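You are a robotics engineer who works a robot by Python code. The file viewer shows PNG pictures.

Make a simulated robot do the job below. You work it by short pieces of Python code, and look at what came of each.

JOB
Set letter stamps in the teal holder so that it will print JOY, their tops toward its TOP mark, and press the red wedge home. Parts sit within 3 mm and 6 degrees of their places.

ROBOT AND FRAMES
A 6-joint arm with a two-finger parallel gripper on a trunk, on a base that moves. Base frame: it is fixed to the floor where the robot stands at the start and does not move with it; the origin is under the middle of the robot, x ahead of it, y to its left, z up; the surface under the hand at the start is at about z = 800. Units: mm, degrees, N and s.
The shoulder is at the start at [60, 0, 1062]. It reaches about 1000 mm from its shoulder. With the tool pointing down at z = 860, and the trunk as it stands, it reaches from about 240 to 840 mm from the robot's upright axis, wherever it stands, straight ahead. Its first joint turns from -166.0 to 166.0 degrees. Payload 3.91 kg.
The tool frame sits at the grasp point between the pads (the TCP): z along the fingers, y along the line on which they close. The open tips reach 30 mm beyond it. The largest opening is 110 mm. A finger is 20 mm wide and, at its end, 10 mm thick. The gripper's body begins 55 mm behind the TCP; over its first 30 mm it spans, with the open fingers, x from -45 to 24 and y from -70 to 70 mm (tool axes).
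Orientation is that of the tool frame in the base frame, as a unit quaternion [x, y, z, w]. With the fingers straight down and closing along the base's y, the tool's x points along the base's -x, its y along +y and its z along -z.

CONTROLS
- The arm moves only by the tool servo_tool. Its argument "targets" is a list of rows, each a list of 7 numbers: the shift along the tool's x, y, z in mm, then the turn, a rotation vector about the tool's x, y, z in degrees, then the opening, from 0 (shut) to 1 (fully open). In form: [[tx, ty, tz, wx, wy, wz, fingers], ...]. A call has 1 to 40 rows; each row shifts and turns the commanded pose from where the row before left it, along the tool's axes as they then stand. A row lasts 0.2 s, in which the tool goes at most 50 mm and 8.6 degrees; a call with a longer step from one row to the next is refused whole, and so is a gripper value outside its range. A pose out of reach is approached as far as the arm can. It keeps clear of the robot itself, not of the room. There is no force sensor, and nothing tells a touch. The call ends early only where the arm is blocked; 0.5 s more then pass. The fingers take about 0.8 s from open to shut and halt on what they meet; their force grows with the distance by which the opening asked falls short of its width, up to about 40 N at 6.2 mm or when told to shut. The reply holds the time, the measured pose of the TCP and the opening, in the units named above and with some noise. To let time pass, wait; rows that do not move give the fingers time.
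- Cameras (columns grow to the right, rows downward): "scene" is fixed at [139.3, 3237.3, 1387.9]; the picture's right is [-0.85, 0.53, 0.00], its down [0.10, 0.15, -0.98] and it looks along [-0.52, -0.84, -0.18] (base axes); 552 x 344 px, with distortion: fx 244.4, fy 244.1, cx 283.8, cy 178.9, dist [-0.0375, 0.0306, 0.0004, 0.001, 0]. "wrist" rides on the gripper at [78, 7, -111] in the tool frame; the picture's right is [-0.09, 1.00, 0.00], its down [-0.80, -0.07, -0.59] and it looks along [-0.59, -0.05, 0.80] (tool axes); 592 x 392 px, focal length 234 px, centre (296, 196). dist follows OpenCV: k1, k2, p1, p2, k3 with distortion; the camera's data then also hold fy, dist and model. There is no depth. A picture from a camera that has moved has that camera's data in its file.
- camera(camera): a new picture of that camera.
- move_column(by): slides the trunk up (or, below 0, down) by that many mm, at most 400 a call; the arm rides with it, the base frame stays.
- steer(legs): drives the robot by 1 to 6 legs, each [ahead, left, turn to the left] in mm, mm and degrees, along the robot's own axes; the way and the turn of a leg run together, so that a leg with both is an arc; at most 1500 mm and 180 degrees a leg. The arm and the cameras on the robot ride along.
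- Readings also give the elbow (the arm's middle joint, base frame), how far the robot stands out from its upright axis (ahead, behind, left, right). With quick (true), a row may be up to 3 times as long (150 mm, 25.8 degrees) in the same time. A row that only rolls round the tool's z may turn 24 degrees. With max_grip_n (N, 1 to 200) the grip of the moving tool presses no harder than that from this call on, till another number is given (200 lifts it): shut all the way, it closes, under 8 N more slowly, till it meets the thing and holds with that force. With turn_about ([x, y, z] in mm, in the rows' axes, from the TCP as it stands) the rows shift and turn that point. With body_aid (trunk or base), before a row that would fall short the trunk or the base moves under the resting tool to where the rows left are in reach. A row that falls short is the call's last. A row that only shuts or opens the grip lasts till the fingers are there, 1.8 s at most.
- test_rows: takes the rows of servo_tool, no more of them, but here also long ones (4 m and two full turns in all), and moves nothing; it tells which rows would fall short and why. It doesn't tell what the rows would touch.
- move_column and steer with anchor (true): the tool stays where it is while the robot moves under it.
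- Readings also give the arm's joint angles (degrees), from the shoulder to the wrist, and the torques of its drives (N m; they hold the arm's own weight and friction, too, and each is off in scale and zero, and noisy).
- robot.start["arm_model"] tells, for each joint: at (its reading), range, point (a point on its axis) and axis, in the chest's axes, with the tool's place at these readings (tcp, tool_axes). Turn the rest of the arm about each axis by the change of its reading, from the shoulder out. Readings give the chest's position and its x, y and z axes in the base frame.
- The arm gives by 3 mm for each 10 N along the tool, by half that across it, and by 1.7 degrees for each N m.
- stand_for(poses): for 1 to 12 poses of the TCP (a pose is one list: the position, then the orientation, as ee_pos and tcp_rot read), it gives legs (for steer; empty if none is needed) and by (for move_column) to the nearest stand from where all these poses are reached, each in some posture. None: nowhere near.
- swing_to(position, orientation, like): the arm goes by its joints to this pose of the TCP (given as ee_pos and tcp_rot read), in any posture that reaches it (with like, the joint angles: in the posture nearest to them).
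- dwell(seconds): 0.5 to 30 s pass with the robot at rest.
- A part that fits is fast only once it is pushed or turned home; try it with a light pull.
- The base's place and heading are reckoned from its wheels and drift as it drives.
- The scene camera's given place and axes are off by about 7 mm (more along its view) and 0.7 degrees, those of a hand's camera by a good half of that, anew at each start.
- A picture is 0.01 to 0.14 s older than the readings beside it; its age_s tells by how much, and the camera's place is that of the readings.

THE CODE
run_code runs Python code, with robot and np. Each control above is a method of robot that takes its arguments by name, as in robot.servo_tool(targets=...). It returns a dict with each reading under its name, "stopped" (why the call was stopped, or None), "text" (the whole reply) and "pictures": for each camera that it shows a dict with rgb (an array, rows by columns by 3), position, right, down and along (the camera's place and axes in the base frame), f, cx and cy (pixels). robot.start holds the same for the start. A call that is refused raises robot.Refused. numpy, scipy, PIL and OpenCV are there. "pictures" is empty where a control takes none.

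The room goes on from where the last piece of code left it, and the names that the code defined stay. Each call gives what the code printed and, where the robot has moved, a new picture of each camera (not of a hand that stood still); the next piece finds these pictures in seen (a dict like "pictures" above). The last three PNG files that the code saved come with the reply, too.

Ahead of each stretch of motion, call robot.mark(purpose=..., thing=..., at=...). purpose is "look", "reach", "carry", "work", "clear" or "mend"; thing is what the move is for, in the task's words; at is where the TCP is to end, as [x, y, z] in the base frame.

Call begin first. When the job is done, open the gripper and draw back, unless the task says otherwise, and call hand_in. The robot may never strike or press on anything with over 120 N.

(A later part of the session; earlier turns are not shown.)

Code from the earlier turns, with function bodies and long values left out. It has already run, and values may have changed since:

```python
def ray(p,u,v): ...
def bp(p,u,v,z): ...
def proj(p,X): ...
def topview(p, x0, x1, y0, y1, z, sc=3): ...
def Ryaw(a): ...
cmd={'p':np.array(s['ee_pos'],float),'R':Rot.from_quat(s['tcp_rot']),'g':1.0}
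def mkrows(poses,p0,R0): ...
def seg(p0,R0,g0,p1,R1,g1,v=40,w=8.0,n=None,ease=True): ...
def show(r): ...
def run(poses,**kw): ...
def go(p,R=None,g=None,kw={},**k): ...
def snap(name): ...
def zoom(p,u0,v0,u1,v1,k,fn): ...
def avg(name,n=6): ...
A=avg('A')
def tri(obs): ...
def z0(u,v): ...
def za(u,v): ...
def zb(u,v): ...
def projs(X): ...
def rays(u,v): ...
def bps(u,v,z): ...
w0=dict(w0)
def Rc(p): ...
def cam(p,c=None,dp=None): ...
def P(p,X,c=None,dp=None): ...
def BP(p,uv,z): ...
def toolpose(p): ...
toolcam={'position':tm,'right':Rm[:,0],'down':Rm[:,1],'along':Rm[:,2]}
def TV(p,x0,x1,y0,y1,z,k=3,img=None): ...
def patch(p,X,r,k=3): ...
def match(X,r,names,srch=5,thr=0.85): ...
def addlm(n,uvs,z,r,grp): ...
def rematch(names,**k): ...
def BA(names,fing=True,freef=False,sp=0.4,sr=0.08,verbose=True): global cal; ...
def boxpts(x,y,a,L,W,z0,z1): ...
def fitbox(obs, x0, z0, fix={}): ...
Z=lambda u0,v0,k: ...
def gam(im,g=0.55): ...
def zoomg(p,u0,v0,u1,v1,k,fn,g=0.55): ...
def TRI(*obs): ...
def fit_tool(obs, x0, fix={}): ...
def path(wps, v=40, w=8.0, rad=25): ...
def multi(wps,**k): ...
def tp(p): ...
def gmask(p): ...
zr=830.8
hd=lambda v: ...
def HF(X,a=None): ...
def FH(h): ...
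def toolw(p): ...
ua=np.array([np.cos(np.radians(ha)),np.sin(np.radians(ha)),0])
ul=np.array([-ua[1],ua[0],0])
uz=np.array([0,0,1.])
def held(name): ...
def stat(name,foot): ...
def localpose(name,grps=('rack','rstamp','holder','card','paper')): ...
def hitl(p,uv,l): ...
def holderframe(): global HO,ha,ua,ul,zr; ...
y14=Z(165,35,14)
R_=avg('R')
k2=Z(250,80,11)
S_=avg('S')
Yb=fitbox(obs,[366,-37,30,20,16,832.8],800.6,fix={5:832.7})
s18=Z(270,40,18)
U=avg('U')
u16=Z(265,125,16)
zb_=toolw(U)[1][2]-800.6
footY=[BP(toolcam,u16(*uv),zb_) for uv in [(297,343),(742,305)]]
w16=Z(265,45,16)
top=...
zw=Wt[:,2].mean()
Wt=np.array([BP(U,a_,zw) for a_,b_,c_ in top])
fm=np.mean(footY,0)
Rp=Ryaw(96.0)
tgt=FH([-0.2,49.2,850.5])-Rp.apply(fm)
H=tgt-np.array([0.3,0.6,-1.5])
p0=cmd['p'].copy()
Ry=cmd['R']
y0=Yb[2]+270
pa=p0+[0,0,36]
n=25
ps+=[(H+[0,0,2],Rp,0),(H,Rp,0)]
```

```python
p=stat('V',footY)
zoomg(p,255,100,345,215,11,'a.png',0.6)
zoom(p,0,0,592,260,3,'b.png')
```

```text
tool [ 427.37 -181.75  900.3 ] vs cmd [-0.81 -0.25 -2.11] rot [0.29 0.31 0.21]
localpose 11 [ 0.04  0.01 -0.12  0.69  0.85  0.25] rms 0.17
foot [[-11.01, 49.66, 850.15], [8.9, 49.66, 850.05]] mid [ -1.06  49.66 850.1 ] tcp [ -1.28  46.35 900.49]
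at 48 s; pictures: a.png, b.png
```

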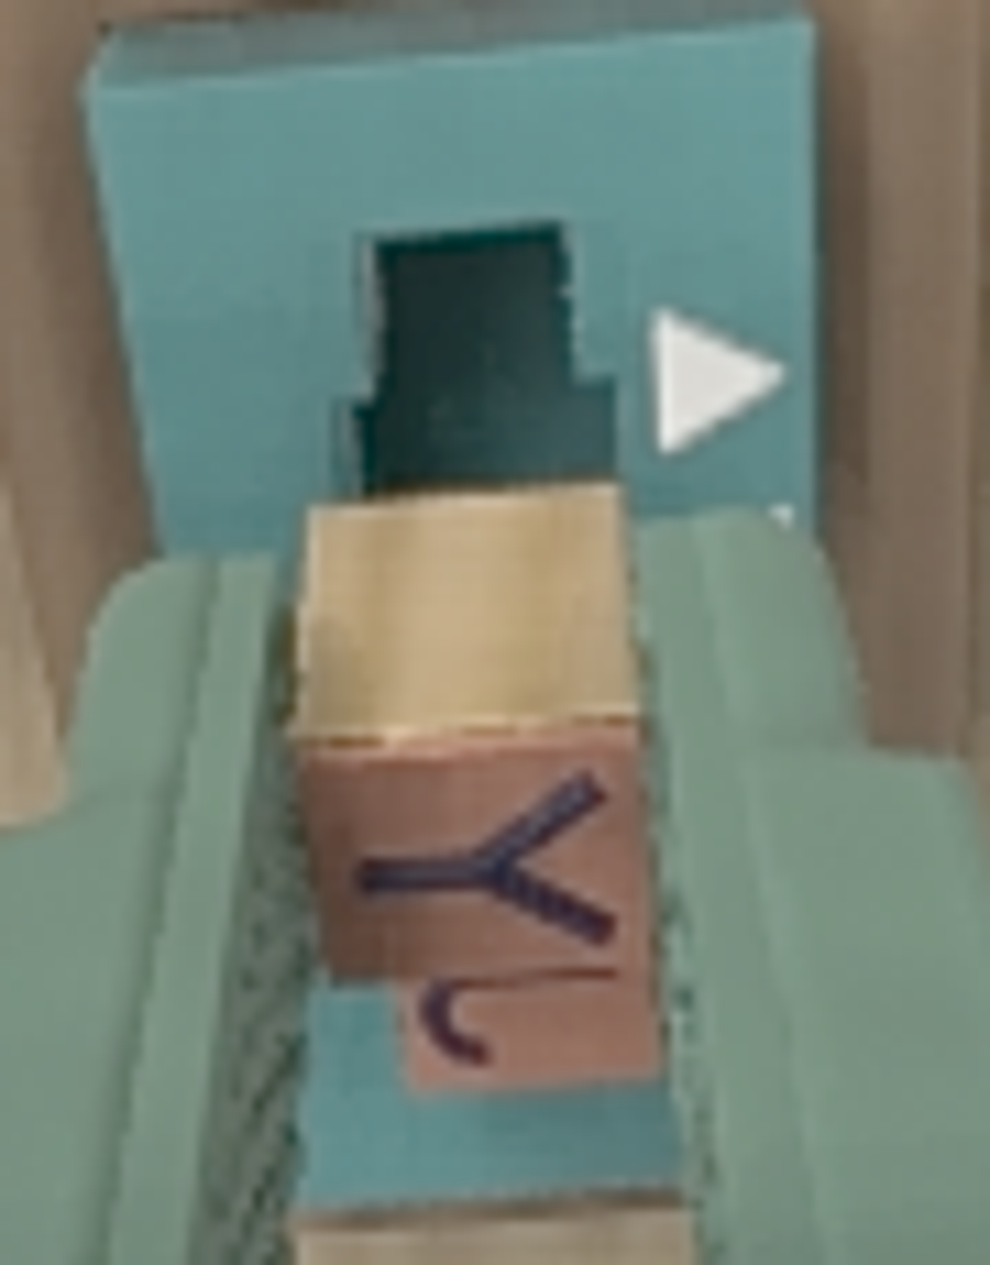

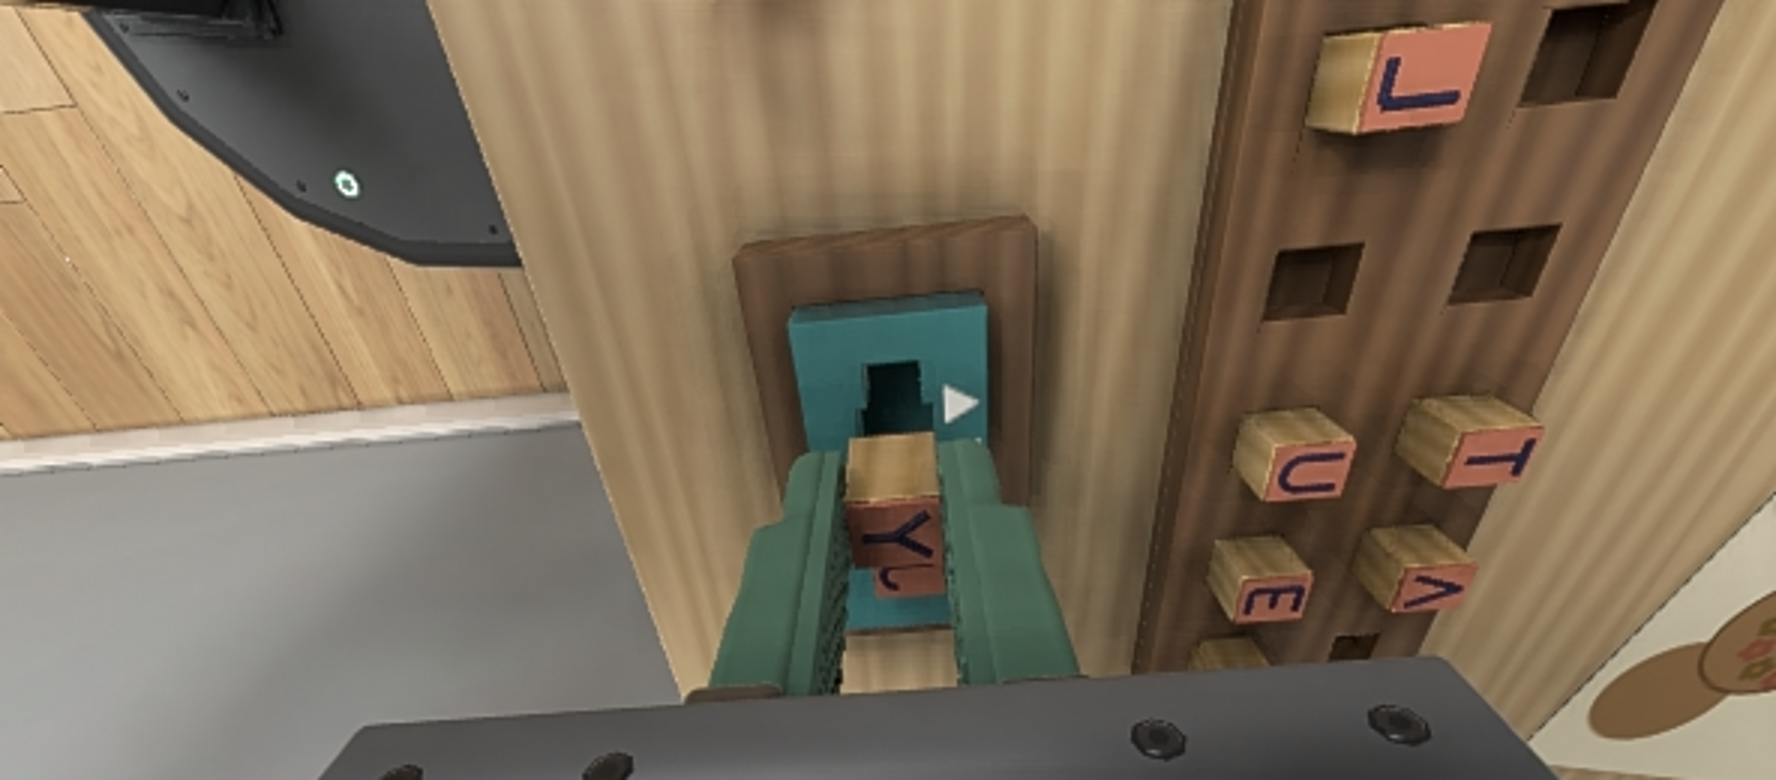

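```python
v11=Z(255,100,11)
for n_,uv in dict(notchL=(372,240),notchR=(565,222),stepL=(350,402),stepR=(617,377),tealL=(82,95),tealR=(815,25),tri=(790,372)).items(): print(n_,HF(BP(p,v11(*uv),zr)).round(2))
print('tri in R',HF(BP(R_,k2(246,888),zr)).round(2),'teal corner R',HF(BP(R_,k2(275,1143),zr)).round(2))
print('J far',[HF(BP(p,v11(*uv),845.7)).round(2) for uv in [(412,1095),(660,1080)]])
print('foot',[BP(toolcam,v11(*uv),zb_).round(2) for uv in [(310,507),(620,483)]])
```

```text
notchL [ -6.59  60.71 831.32]
notchR [  6.63  60.76 831.32]
stepL [ -9.4   49.36 831.32]
stepR [  9.57  49.51 831.32]
tealL [-24.65  72.01 831.32]
tealR [ 23.66  72.12 831.32]
tri [ 21.71  48.8  831.32]
tri in R [ 21.82  49.47 831.32] teal corner R [ 23.09  73.03 831.32]
J far [array([ -9.83,  -1.51, 845.7 ]), array([  9.5 ,  -1.73, 845.7 ])]
foot [array([ 3.28, -9.72, 50.41]), array([ 3.1 , 10.43, 50.41])]
at 48 s; pictures: none, as the robot has not moved
```

```python
footY=[np.array([3.15,-9.6,zb_]),np.array([3.1,10.43,zb_])]
p0=cmd['p'].copy(); Rp=cmd['R']
r=run([(p0+0.6*ua-0.4*ul-3*uz,Rp,0),(p0+1.1*ua-0.7*ul-8*uz,Rp,0),(p0+1.1*ua-0.8*ul-13*uz,Rp,0),(p0+1.1*ua-0.8*ul-16.5*uz,Rp,0)])
p=stat('W',footY)
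zoomg(p,265,110,335,180,16,'a.png',0.6)
```

```text
t 49.0 pos [430.8, -182.4, 883.9] err [ 1.4 -0.2 -2. ] yaw 96.3 roterr [0.4  0.1  0.32] grip 18.9 stopped None
  j [17.4, 41.6, 0.0, 104.3, 0.6, 34.3, 65.9] tq [0.28, -13.83, 0.81, -3.83, -0.95, -0.46, -0.05] base [1.4, -3.1, -0.1] chest [1.6, -1.3, 1063.0]
tool [ 429.2  -182.62  884.74] vs cmd [-0.16 -0.44 -1.17] rot [0.41 0.16 0.23]
localpose 6 [ 0.01 -0.02  0.01  0.56  0.34 -0.01] rms 0.09
foot [[-9.21, 48.2, 834.36], [10.82, 48.22, 834.32]] mid [8.1000e-01 4.8210e+01 8.3434e+02] tcp [4.9000e-01 4.4710e+01 8.8473e+02]
at 49 s; pictures: scene, wrist, a.png
```

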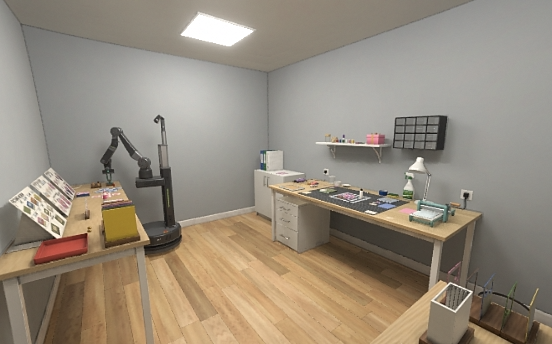

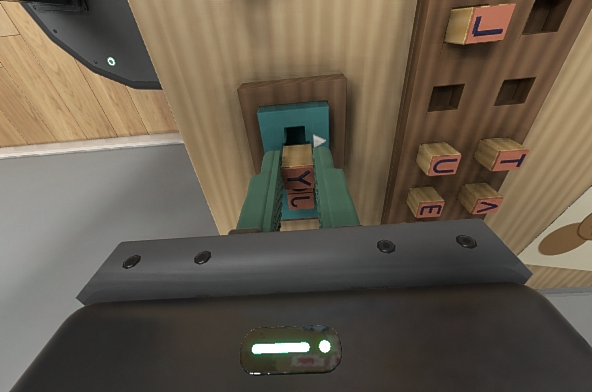

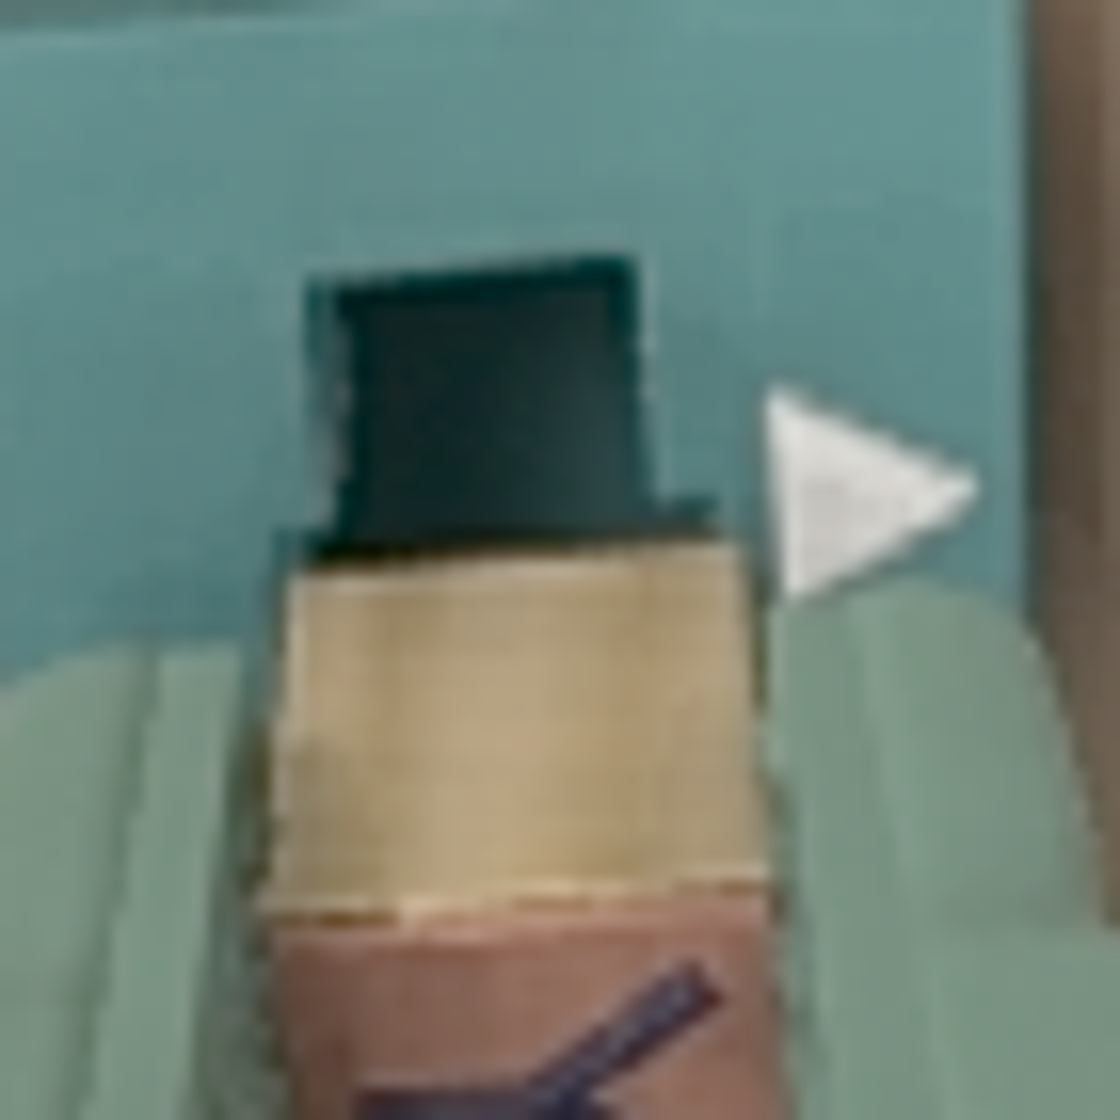

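```python
w_=Z(265,110,16)
for n_,uv in dict(notchL=(306,280),notchR=(640,255),stepL=(278,532),stepR=(720,497),tri=(982,484),tealR=(1027,200)).items(): print(n_,HF(BP(p,w_(*uv),zr)).round(2))
print('foot',[BP(toolcam,w_(*uv),zb_).round(2) for uv in [(285,575),(745,540)]])
```

```text
notchL [ -7.31  60.66 831.32]
notchR [  7.19  60.49 831.32]
stepL [ -9.95  49.24 831.32]
stepR [ 10.04  49.16 831.32]
tri [ 21.77  48.75 831.32]
tealR [ 23.85  61.43 831.32]
foot [array([ 3.42, -9.96, 50.41]), array([ 3.21, 10.58, 50.41])]
at 49 s; pictures: none, as the robot has not moved
```

```python
p0=cmd['p'].copy(); d_=-0.45*ua+0.15*ul
r=run([(p0+d_-1*uz,Rp,0),(p0+d_-2.5*uz,Rp,0),(p0+d_-5*uz,Rp,0),(p0+d_-8*uz,Rp,0)])
p=stat('X',footY)
zoomg(p,255,110,345,215,12,'a.png',0.6)
```

```text
t 50.2 pos [429.9, -182.6, 876.3] err [ 1.  -0.5 -1.6] yaw 96.3 roterr [0.4  0.1  0.32] grip 18.9 stopped None
  j [17.3, 42.7, 0.0, 104.6, 0.6, 32.9, 65.9] tq [0.26, -13.52, 0.83, -3.48, -0.9, -0.39, -0.07] base [1.4, -3.1, -0.1] chest [1.7, -1.3, 1063.0]
tool [ 427.23 -182.4   877.  ] vs cmd [-1.66 -0.32 -0.91] rot [0.22 0.24 0.29]
localpose 6 [ 0.05 -0.05 -0.03  1.65  0.92 -0.4 ] rms 0.12
foot [[-10.02, 49.06, 826.16], [10.01, 49.09, 826.1]] mid [-1.0000e-02  4.9080e+01  8.2613e+02] tcp [-2.7000e-01  4.5690e+01  8.7653e+02]
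at 50 s; pictures: scene, wrist, a.png
```

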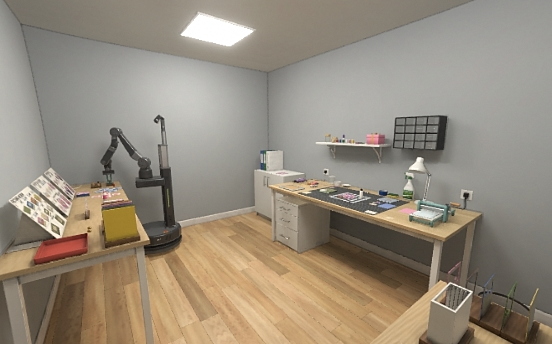

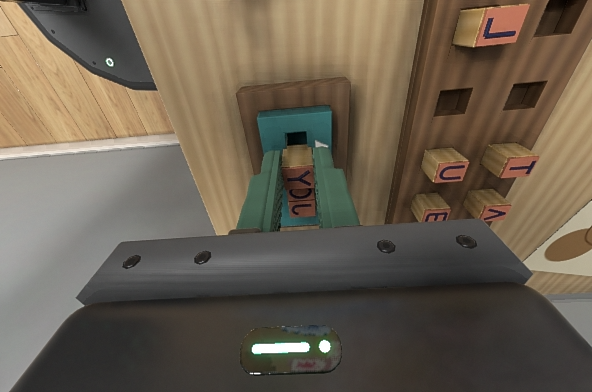

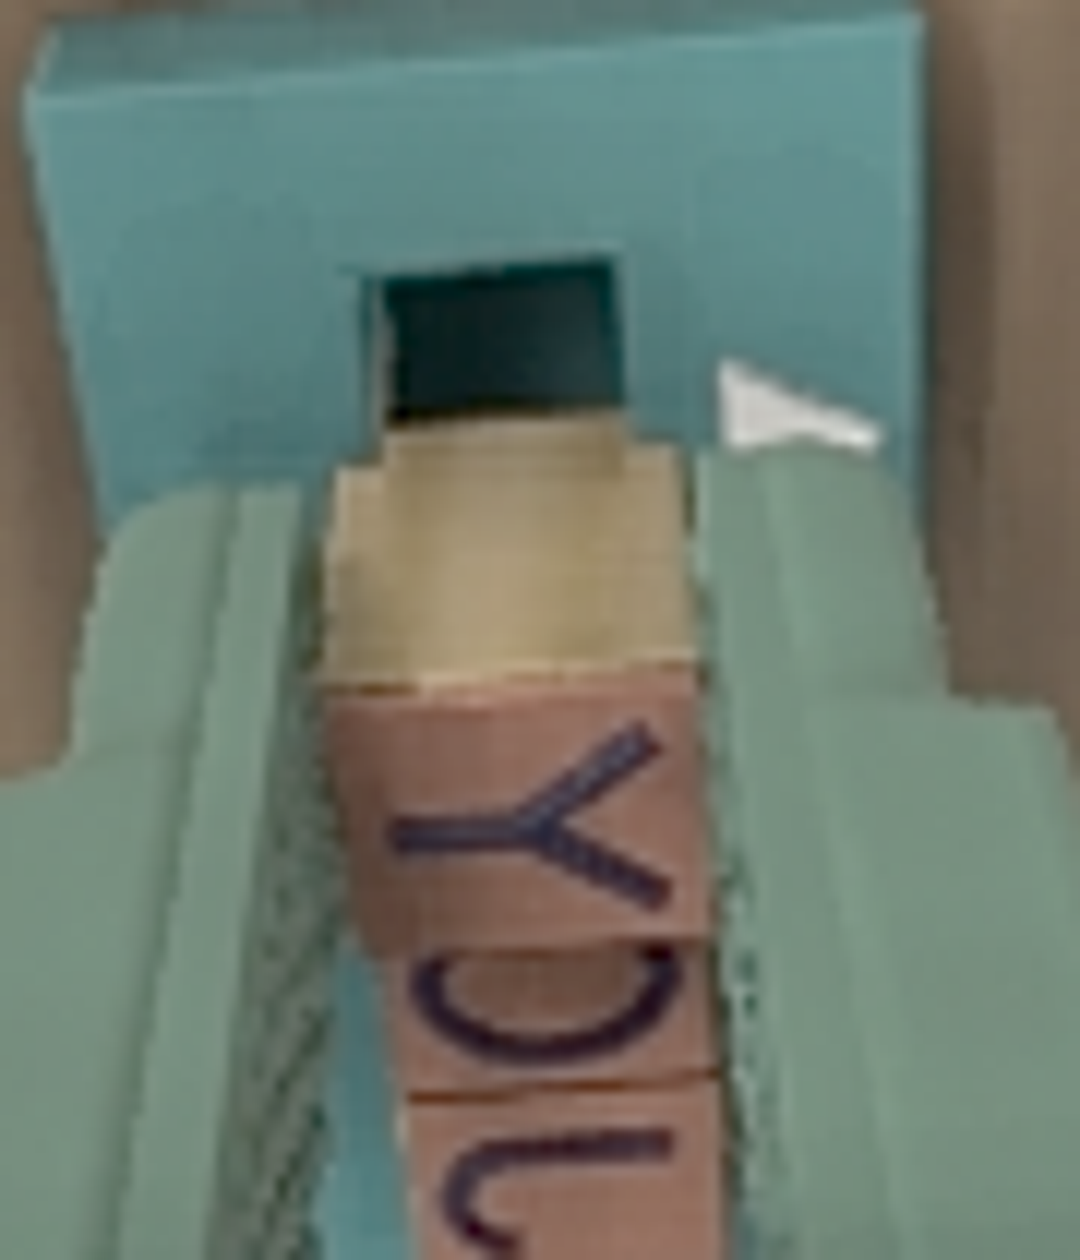

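```python
r=go(cmd['p']-1.2*ul-12.6*uz,n=4)
p=stat('Y',footY)
zoomg(p,255,115,345,235,10,'a.png',0.6)
```

```text
t 51.2 pos [429.4, -183.6, 864.7] err [ 0.4 -0.3 -0.6] yaw 96.3 roterr [0.4  0.1  0.32] grip 18.9 stopped None
  j [17.5, 44.3, 0.0, 104.5, 0.6, 31.3, 65.7] tq [-0.4, -12.71, 0.93, -2.87, -0.8, -0.25, 0.01] base [1.4, -3.1, -0.1] chest [1.6, -1.2, 1063.1]
tool [ 428.65 -183.29  864.83] vs cmd [-0.37 -0.01 -0.48] rot [0.27 0.22 0.28]
localpose 6 [ 0.04 -0.06 -0.01  0.82  0.72  0.35] rms 0.12
foot [[-9.5, 47.91, 814.76], [10.53, 47.93, 814.72]] mid [5.1000e-01 4.7920e+01 8.1474e+02] tcp [2.3000e-01 4.4510e+01 8.6513e+02]
at 51 s; pictures: scene, wrist, a.png
```

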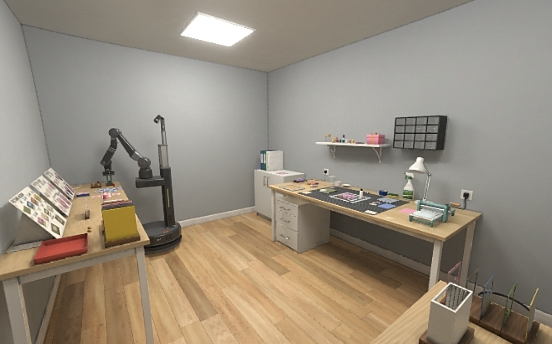

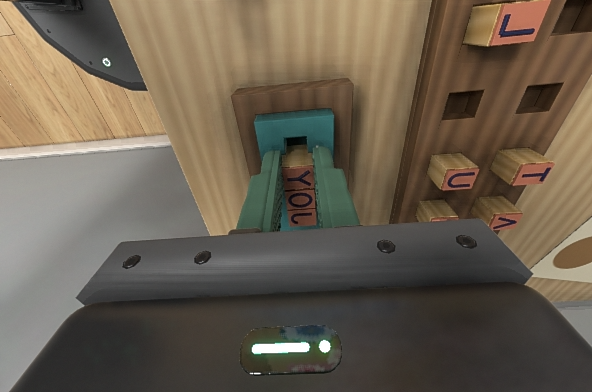

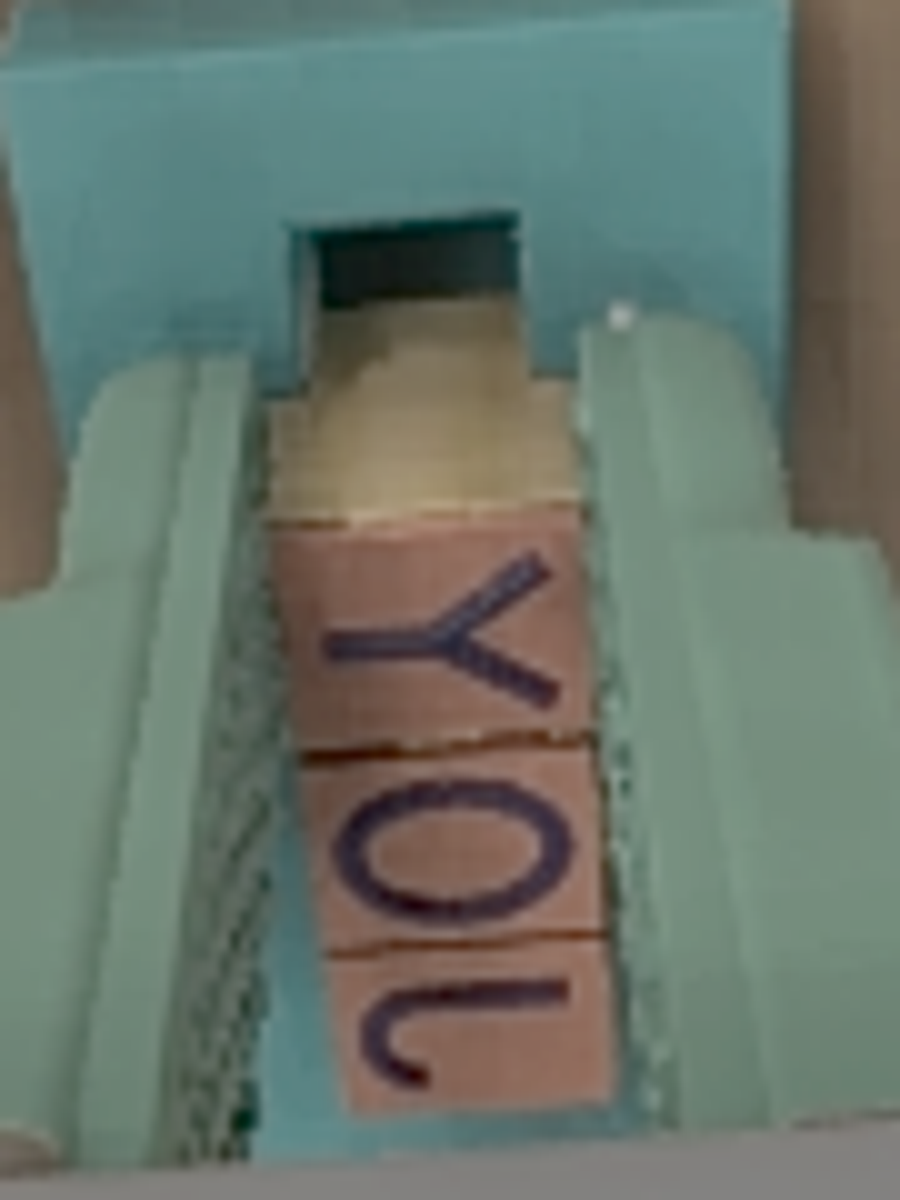

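```python
robot.mark(purpose='clear',thing='letter stamp Y',at=(cmd['p']+38*uz).tolist())
p0=cmd['p'].copy(); Rp=cmd['R']
r=run([(p0,Rp,36/110),(p0,Rp,36/110),(p0+6*uz,Rp,36/110),(p0+22*uz,Rp,36/110),(p0+36*uz+[-2,6,0],Rp,36/110)])
```

```text
t 52.9 pos [426.6, -177.5, 899.9] err [-0.4 -0.2 -1.4] yaw 96.3 roterr [0.32 0.02 0.32] grip 36.1 stopped None
  j [16.7, 39.2, 0.0, 105.1, 0.4, 35.9, 66.7] tq [0.37, -12.68, 0.71, -4.3, -0.85, -0.26, -0.1] base [1.4, -3.1, -0.1] chest [1.5, -1.2, 1063.0]
at 53 s; pictures: scene, wrist
```

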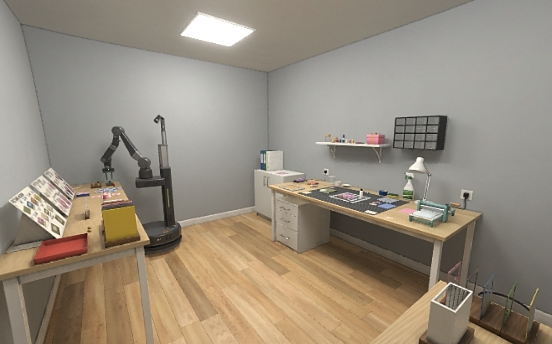

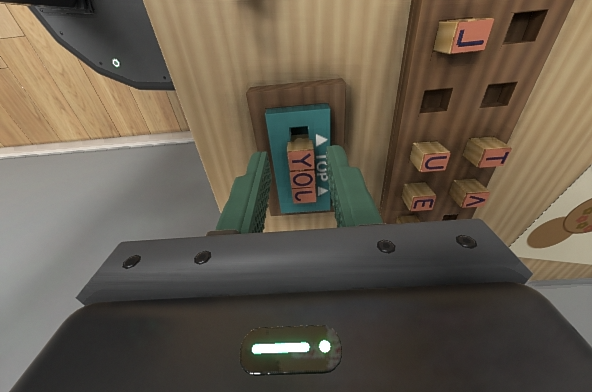

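```python
Z1=avg('Z1'); tp(Z1); localpose('Z1')
zoomg(Z1,255,95,345,215,11,'a.png',0.6)
Wc=Wt.mean(0); Rw=Ryaw(83.3); HW=np.array([Wc[0],Wc[1],900])+5.5*Rw.apply([1,0,0])
robot.mark(purpose='reach',thing='red wedge',at=[HW[0],HW[1],851])
ps=seg(cmd['p'],cmd['R'],cmd['g'],HW,Rw,30/110,v=40,w=8.4)
ps=[(a_,b_,30/110) for a_,b_,c_ in ps]
print(robot.test_rows(targets=mkrows(ps,cmd['p'],cmd['R']))['text'])
r=run(ps)
```

```text
tool [ 426.34 -176.3   900.4 ] vs cmd [-0.68  0.97 -0.91] rot [0.21 0.19 0.23]
localpose 12 [ 0.03 -0.02 -0.1   0.47  0.26  0.44] rms 0.15
every row is in reach
t 54.6 pos [389.0, -76.4, 897.2] err [ 1.7 -0.9 -2.8] yaw 83.7 roterr [-0.16  0.01  0.38] grip 29.8 stopped None
  j [1.7, 34.6, 0.0, 117.1, -0.3, 28.2, 94.9] tq [0.34, -10.89, 0.6, -3.77, -0.7, -0.31, -0.06] base [1.4, -3.1, -0.1] chest [1.4, -0.8, 1063.0]
at 55 s; pictures: scene, wrist, a.png
```

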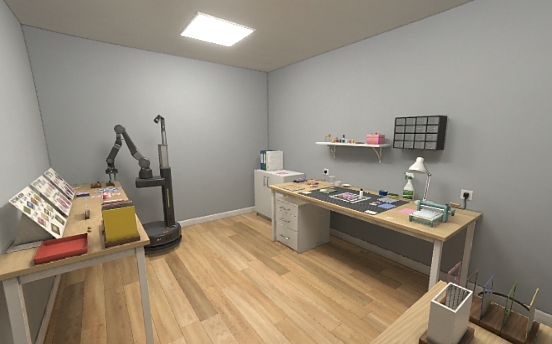

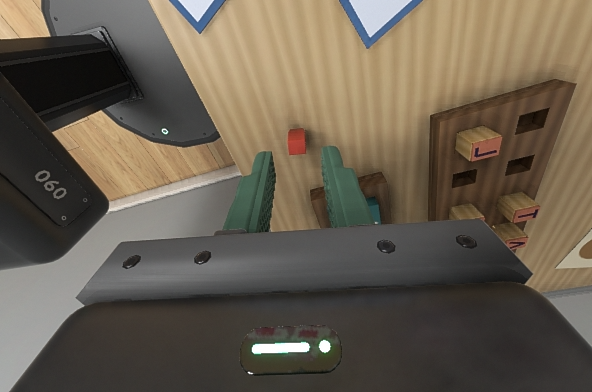

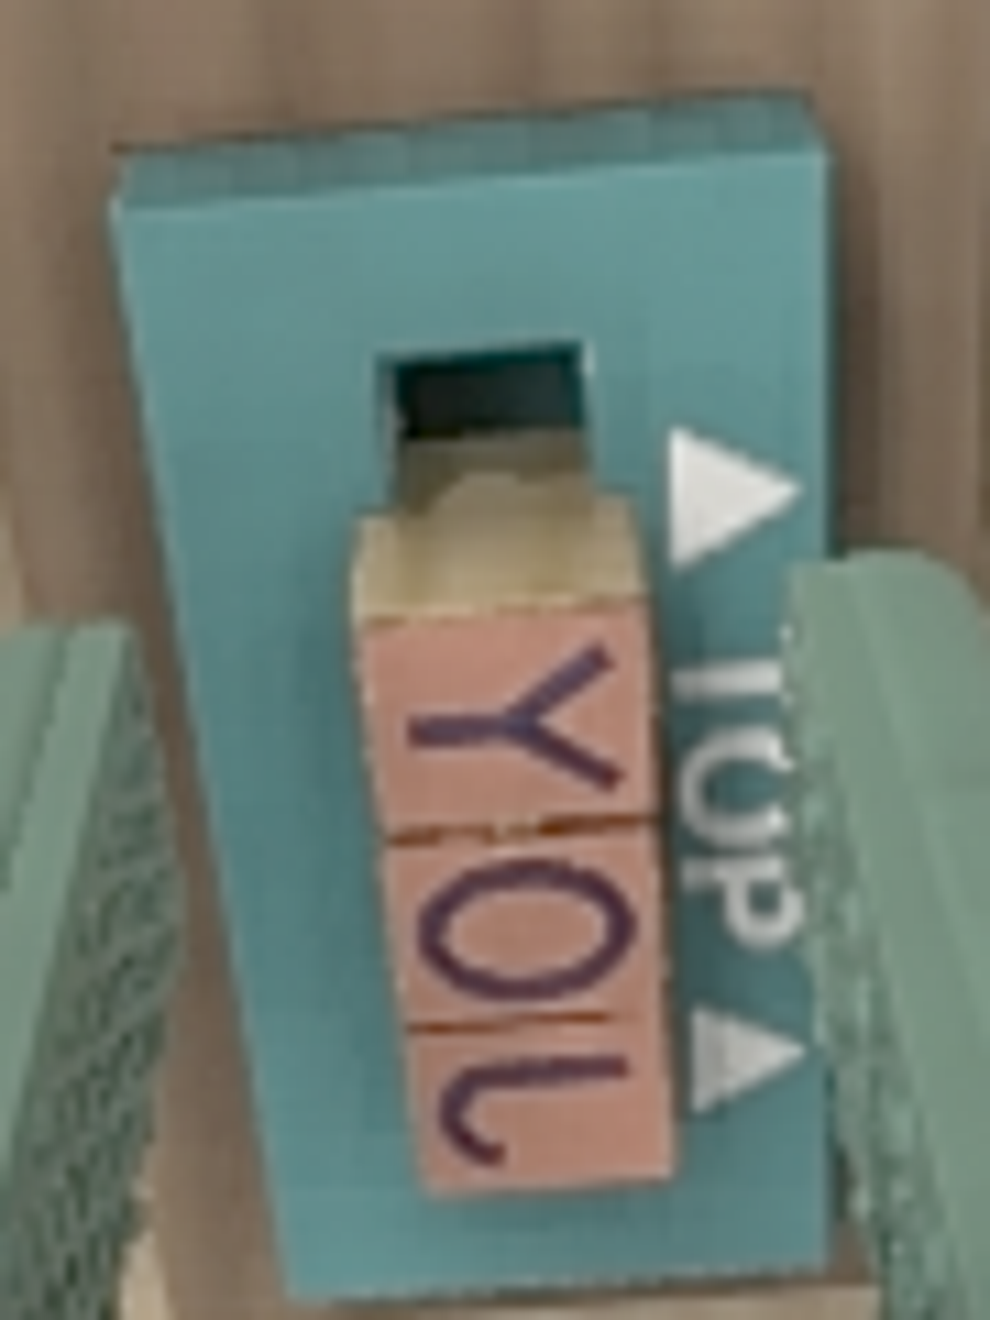

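```python
z11=Z(255,95,11)
for n_,uv in dict(notchL=(378,357),notchR=(585,340),stepL=(357,522),stepR=(636,494),tri=(806,490)).items(): print(n_,HF(BP(Z1,z11(*uv),zr)).round(2))
for z in (845.7,846.7): print(z,[HF(BP(Z1,z11(*uv),z))[:2].round(2).tolist() for uv in [(354,622),(650,598),(385,843),(660,820),(407,1030),(670,1012),(428,1200),(678,1180)]])
print('Y foot',HF(BP(Z1,z11(495,433),814.3)).round(2))
print('J corner',[ (HF(TRI((Z1,z11(*a_)),(R_,k2(*b_)))[0])).round(2) for a_,b_ in [((428,1200),(626,238)),((678,1180),(298,268)),((407,1030),(642,492)),((670,1012),(335,522)),((806,490),(246,888))]])
Z2=avg('Z2'); tp(Z2); localpose('Z2')
zoomg(Z2,272,115,322,170,20,'a.png',0.7)
zoomg(R_,315,205,350,235,24,'b.png',0.7)
```

```text
notchL [ -7.12  61.1  831.32]
notchR [  7.26  61.01 831.32]
stepL [ -9.93  49.14 831.32]
stepR [ 10.24  49.48 831.32]
tri [ 22.37  48.69 831.32]
845.7 [[-9.78, 48.1], [10.32, 48.07], [-9.51, 30.73], [10.26, 30.87], [-9.57, 14.39], [10.31, 14.28], [-9.55, -2.01], [10.29, -1.75]]
846.7 [[-9.7, 48.57], [10.29, 48.54], [-9.42, 31.3], [10.22, 31.44], [-9.48, 15.07], [10.27, 14.95], [-9.46, -1.23], [10.25, -0.97]]
Y foot [1.800e-01 4.824e+01 8.143e+02]
J corner [array([-9.89e+00, -1.70e-01,  8.48e+02]), array([ 9.820e+00, -1.500e-01,  8.477e+02]), array([ -9.94,  15.52, 847.4 ]), array([  9.77,  15.55, 847.6 ]), array([ 21.97,  49.05, 832.1 ])]
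tool [388.69 -73.9  898.51] vs cmd [ 1.43  1.57 -1.49] rot [-0.12  0.14  0.46]
localpose 8 [-0.01 -0.06 -0.03 -0.97  0.08  0.43] rms 0.11
at 55 s; pictures: a.png, b.png
```

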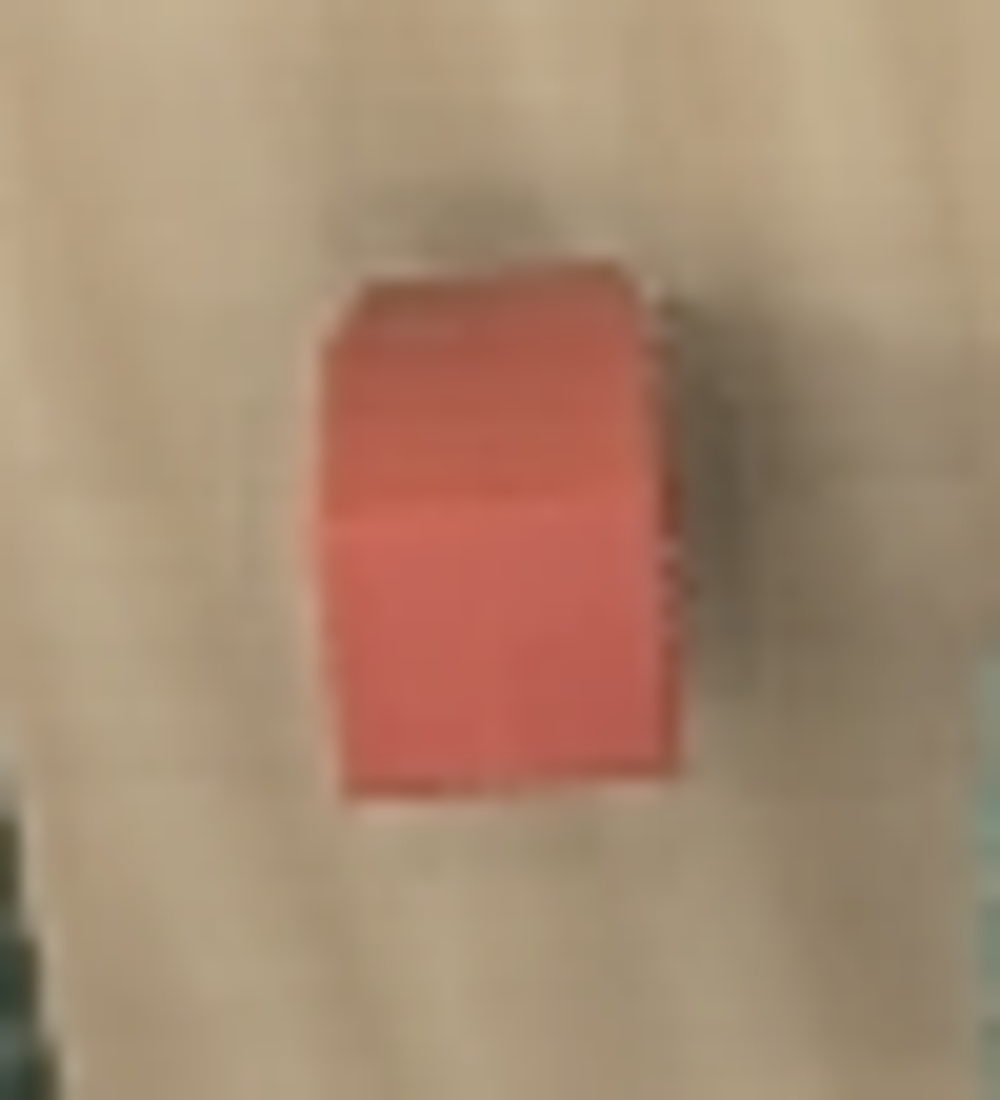

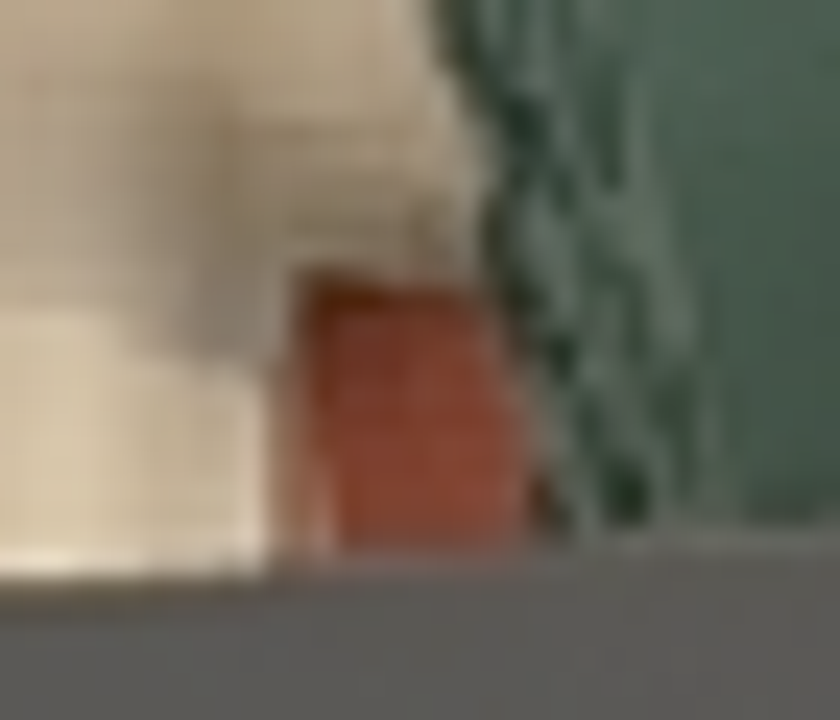

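```python
q20=Z(272,115,20)
tops=[(q20(668,497),w16(303,897)),(q20(312,527),w16(660,1128)),(q20(340,808),w16(865,793)),(q20(688,778),w16(487,540))]
print([TRI((Z2,a_),(U,b_)) for a_,b_ in tops])
for zw in (830,831,832):
    Wt2=np.array([BP(Z2,a_,zw) for a_,b_ in tops]); print(zw,Wt2.mean(0).round(2),[ (float(round(np.linalg.norm(Wt2[i]-Wt2[i-1]),2)),float(round(hd(Wt2[i]-Wt2[i-1]),1))) for i in range(4)])
R2,t2=toolw(Z2)
Wt2=np.array([BP(Z2,a_,830.8) for a_,b_ in tops])
print('top in tool',[(R2.T@(x-t2)).round(2).tolist() for x in Wt2])
print('bottom in tool',[(R2.T@(BP(Z2,q20(*uv),800.6)-t2)).round(2).tolist() for uv in [(365,283),(622,260)]])
for z in (804,807,810): print(z,'shoulder',[(R2.T@(BP(Z2,q20(*uv),z)-t2)).round(2).tolist() for uv in [(322,345),(652,320)]])
print(t2-cmd['p'],hd(R2[:,0]))
```

```text
[(array([394. , -75.8, 830.6]), 0.01), (array([380.3, -74. , 831. ]), 0.24), (array([378.9, -86.1, 831. ]), 0.47), (array([392.9, -87.7, 830.8]), 0.22)]
830 [386.25 -81.32 830.  ] [(12.18, 83.7), (14.08, 173.6), (12.27, -97.4), (14.31, -6.1)]
831 [386.34 -80.87 831.  ] [(12.11, 83.7), (14.0, 173.6), (12.2, -97.4), (14.23, -6.1)]
832 [386.43 -80.41 832.  ] [(12.05, 83.7), (13.92, 173.6), (12.13, -97.4), (14.14, -6.1)]
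top in tool [[-1.0, 6.47, 68.14], [-0.97, -7.55, 68.15], [-13.18, -7.78, 68.18], [-13.13, 6.46, 68.17]]
bottom in tool [[-2.53, -6.23, 98.35], [-2.53, 5.28, 98.34]]
804 shoulder [[-3.9, -8.22, 94.96], [-4.1, 6.41, 94.94]]
807 shoulder [[-2.75, -8.01, 91.96], [-2.95, 6.4, 91.94]]
810 shoulder [[-1.61, -7.8, 88.95], [-1.79, 6.4, 88.94]]
[ 0.53362329  1.6296845  -1.05915744] 83.72458601242548
at 55 s; pictures: none, as the robot has not moved
```

```python
T=cmd['p']+R2@(np.array([-7.07,-0.6,68.15])-np.array([-5.7,0.35,20.8]))
Rw=Ryaw(83.2); print(T)
ps=seg(cmd['p'],cmd['R'],cmd['g'],T,Rw,30/110,n=5)+[(T,Rw,30/110),(T,Rw,0.0)]
r=run(ps,max_grip_n=35)
Z3=avg('Z3'); held('Z3'); tp(Z3); localpose('Z3'); print(toolw(Z3)[1])
zoomg(Z3,270,130,330,200,17,'a.png',0.7)
```

```text
[386.09431308 -76.83457923 852.65473515]
t 57.3 pos [386.7, -78.1, 852.1] err [ 0.6 -1.3 -0.6] yaw 83.4 roterr [0.18 0.31 0.15] grip 12.8 stopped None
  j [2.2, 42.4, 0.0, 117.6, 0.4, 20.2, 94.1] tq [1.28, -10.83, 0.71, -2.24, -0.45, -0.35, -0.09] base [1.4, -3.1, -0.1] chest [1.4, -0.8, 1063.1]
tool [385.71 -77.03 852.61] vs cmd [-0.39 -0.19 -0.05] rot [0.22 0.33 0.17]
localpose 2 [ 0.04 -0.02 -0.1  -0.08  0.9   0.54] rms 0.1
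[385.54082774 -76.0124658  853.08168985]
at 57 s; pictures: scene, wrist, a.png
```

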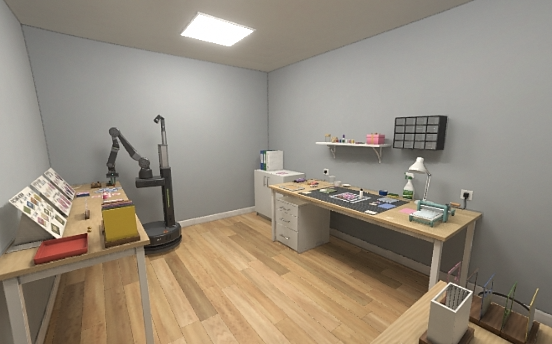

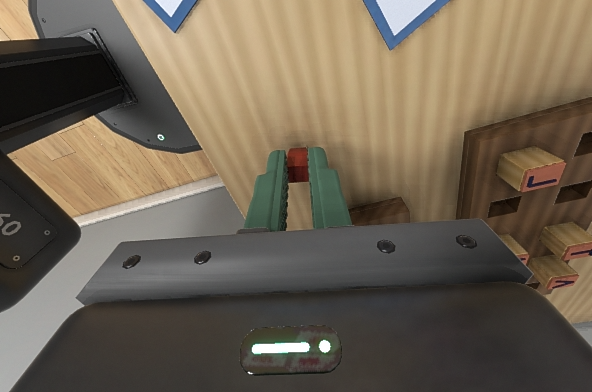

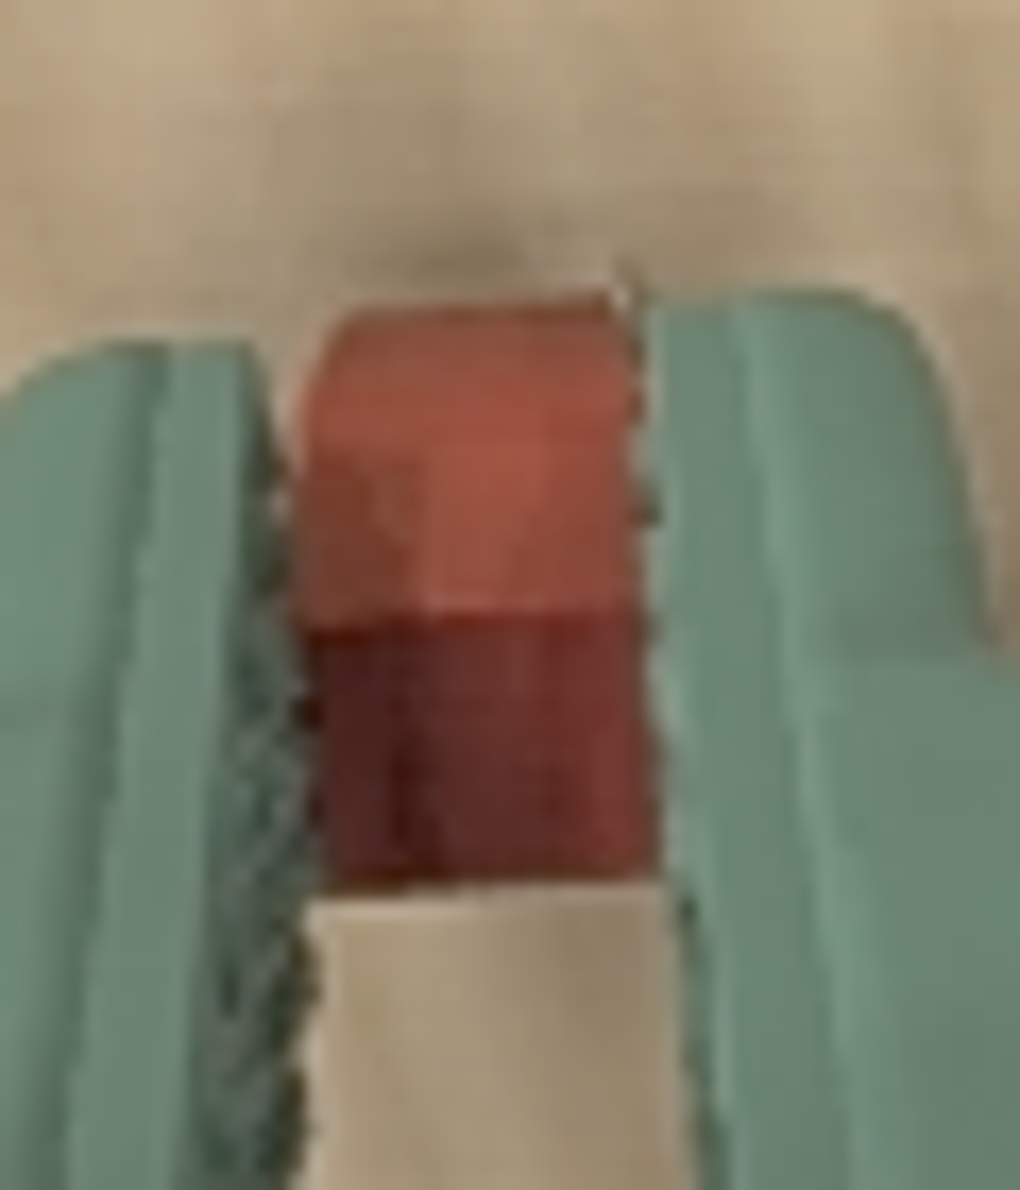

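```python
r17=Z(270,130,17)
for zt_ in (21,22,23): print(zt_,[BP(toolcam,r17(*uv),zt_).round(2).tolist() for uv in [(470,622),(490,890)]],[BP(toolcam,r17(*uv),zt_+30.2).round(2).tolist() for uv in [(345,312),(612,290)]])
wt=np.array([BP(toolcam,r17(*uv),22.0) for uv in [(470,622),(490,890)]]).mean(0); print(wt)
footW=[np.array([wt[0],0.45-7,52.2]),np.array([wt[0],0.45+7,52.2])]   # centre line of the wedge's foot
Rp=Ryaw(95.8)
tgt=FH([0.1,54.7,851.0])-Rp.apply(np.mean(footW,0))
H=tgt-np.array([0.0,0.5,-1.2]); print(H)
p0=cmd['p'].copy(); Rw=cmd['R']
ps=multi([(p0+[0,0,12],Rw,0,dict(n=1)),(p0+[1,-2,36],Rw,0,dict(n=1)),(p0+[8,-18,54],Ryaw(86),0,dict(n=1)),(H+[-6,14,8],Ryaw(94),0,dict(n=2)),(H+[-1,3,4],Rp,0,dict(n=1)),(H,Rp,0,dict(n=2))])
print(len(ps),robot.test_rows(targets=mkrows(ps,cmd['p'],cmd['R']))['text'])
robot.mark(purpose='carry',thing='red wedge',at=[H[0],H[1],866])
r=run(ps)
```

```text
21 [[2.16, 0.4, 21.0], [-9.4, 0.15, 21.0]] [[0.72, -4.89, 51.2], [0.68, 6.48, 51.2]]
22 [[1.6, 0.36, 22.0], [-10.05, 0.1, 22.0]] [[0.26, -4.96, 52.2], [0.22, 6.48, 52.2]]
23 [[1.04, 0.32, 23.0], [-10.7, 0.06, 23.0]] [[-0.2, -5.03, 53.2], [-0.24, 6.48, 53.2]]
[-4.22719706  0.23106811 22.        ]
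[ 427.47974557 -168.72342188  904.4       ]
8 every row is in reach
t 59.2 pos [427.4, -169.4, 903.7] err [-0.1 -0.7 -0.7] yaw 96.0 roterr [-0.09  0.08  0.2 ] grip 12.8 stopped None
  j [15.5, 38.6, 0.0, 105.7, 0.0, 35.6, 68.5] tq [0.29, -12.47, 0.62, -4.78, -0.83, -0.48, 0.07] base [1.4, -3.1, -0.1] chest [1.6, -1.3, 1063.0]
at 59 s; pictures: scene, wrist
```

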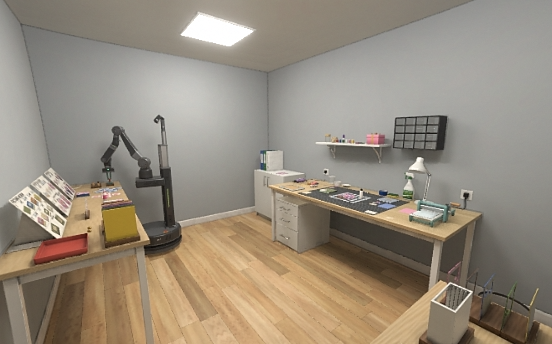

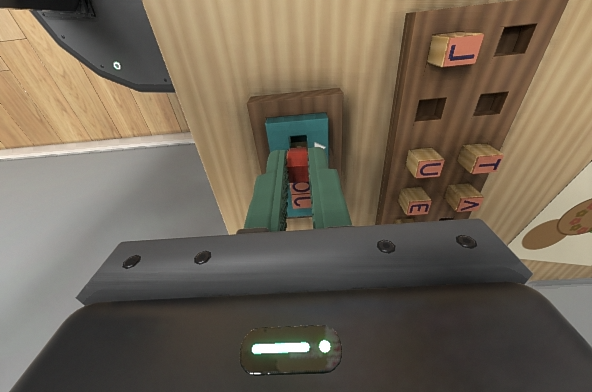

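```python
p=stat('Z4',footW)
zoomg(p,255,100,345,215,11,'a.png',0.6)
```

```text
tool [ 427.05 -168.69  901.95] vs cmd [-0.43  0.03 -2.45] rot [-0.04 -0.02  0.21]
localpose 11 [ 0.06 -0.01  0.01 -0.04  0.45  0.88] rms 0.13
foot [[-7.26, 54.85, 850.54], [6.74, 54.85, 850.55]] mid [-2.6000e-01  5.4850e+01  8.5055e+02] tcp [-7.4000e-01  5.9060e+01  9.0275e+02]
at 59 s; pictures: a.png
```

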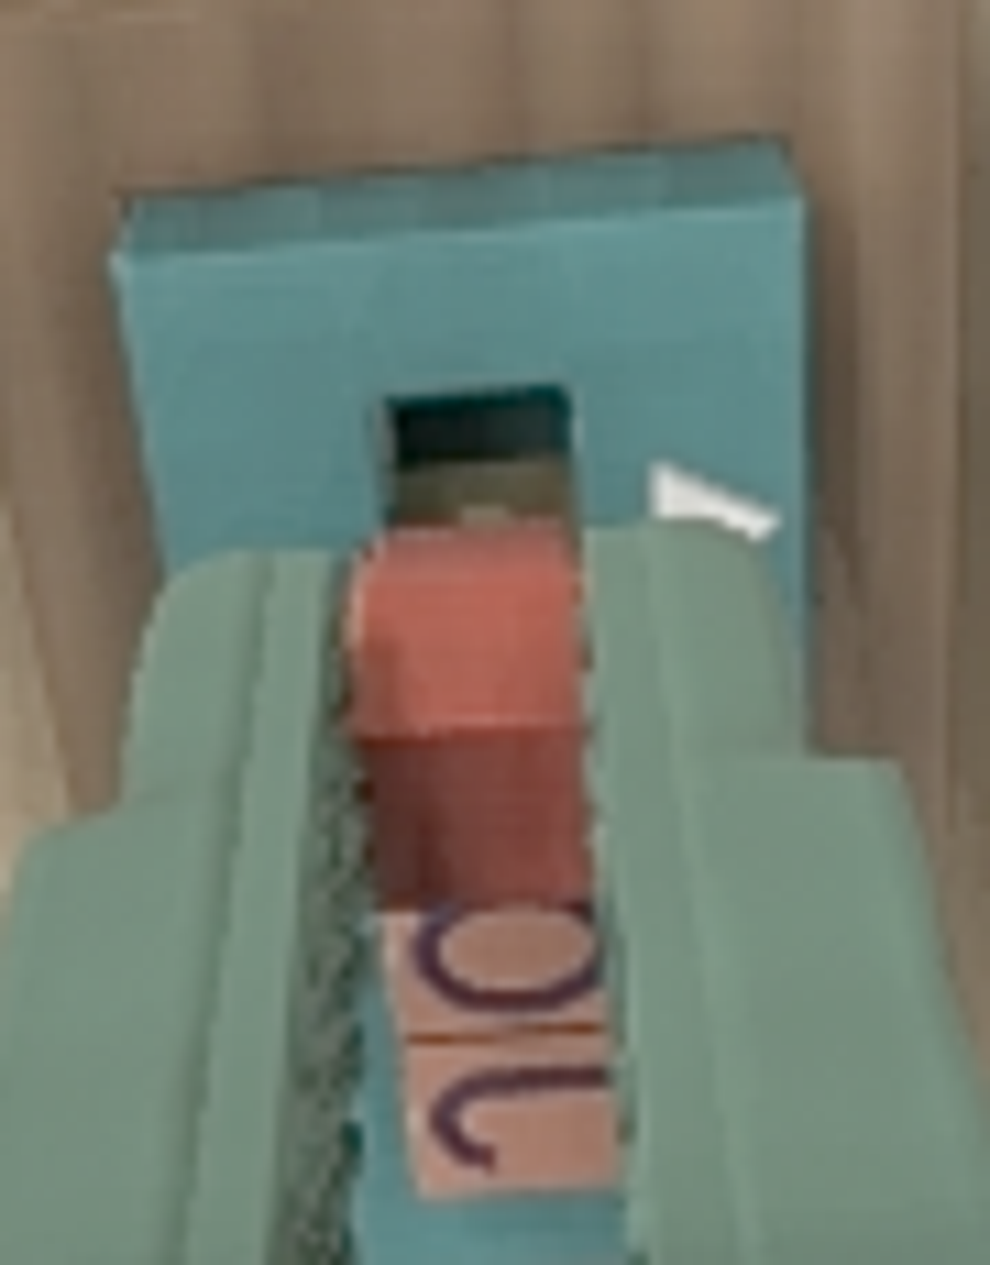

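```python
r=go(cmd['p']+0.15*ua+0.1*ul-23*uz,n=5)
p=stat('Z5',footW)
zoomg(p,255,110,345,225,11,'a.png',0.6)
```

```text
t 60.5 pos [429.1, -168.6, 879.2] err [ 1.5  0.  -2.2] yaw 96.0 roterr [-0.09  0.08  0.2 ] grip 12.8 stopped None
  j [15.4, 41.8, 0.0, 106.0, 0.0, 32.2, 68.5] tq [0.24, -13.49, 0.99, -3.6, -1.0, -0.41, -0.01] base [1.4, -3.1, -0.1] chest [1.6, -1.3, 1063.0]
tool [ 426.98 -168.28  878.34] vs cmd [-0.64  0.33 -3.06] rot [-0.03  0.14  0.17]
localpose 8 [ 0.01 -0.08 -0.08  0.39  0.41  1.57] rms 0.15
foot [[-6.96, 55.1, 827.69], [7.04, 55.06, 827.68]] mid [4.0000e-02 5.5080e+01 8.2768e+02] tcp [-3.5000e-01  5.9310e+01  8.7988e+02]
at 61 s; pictures: scene, wrist, a.png
```

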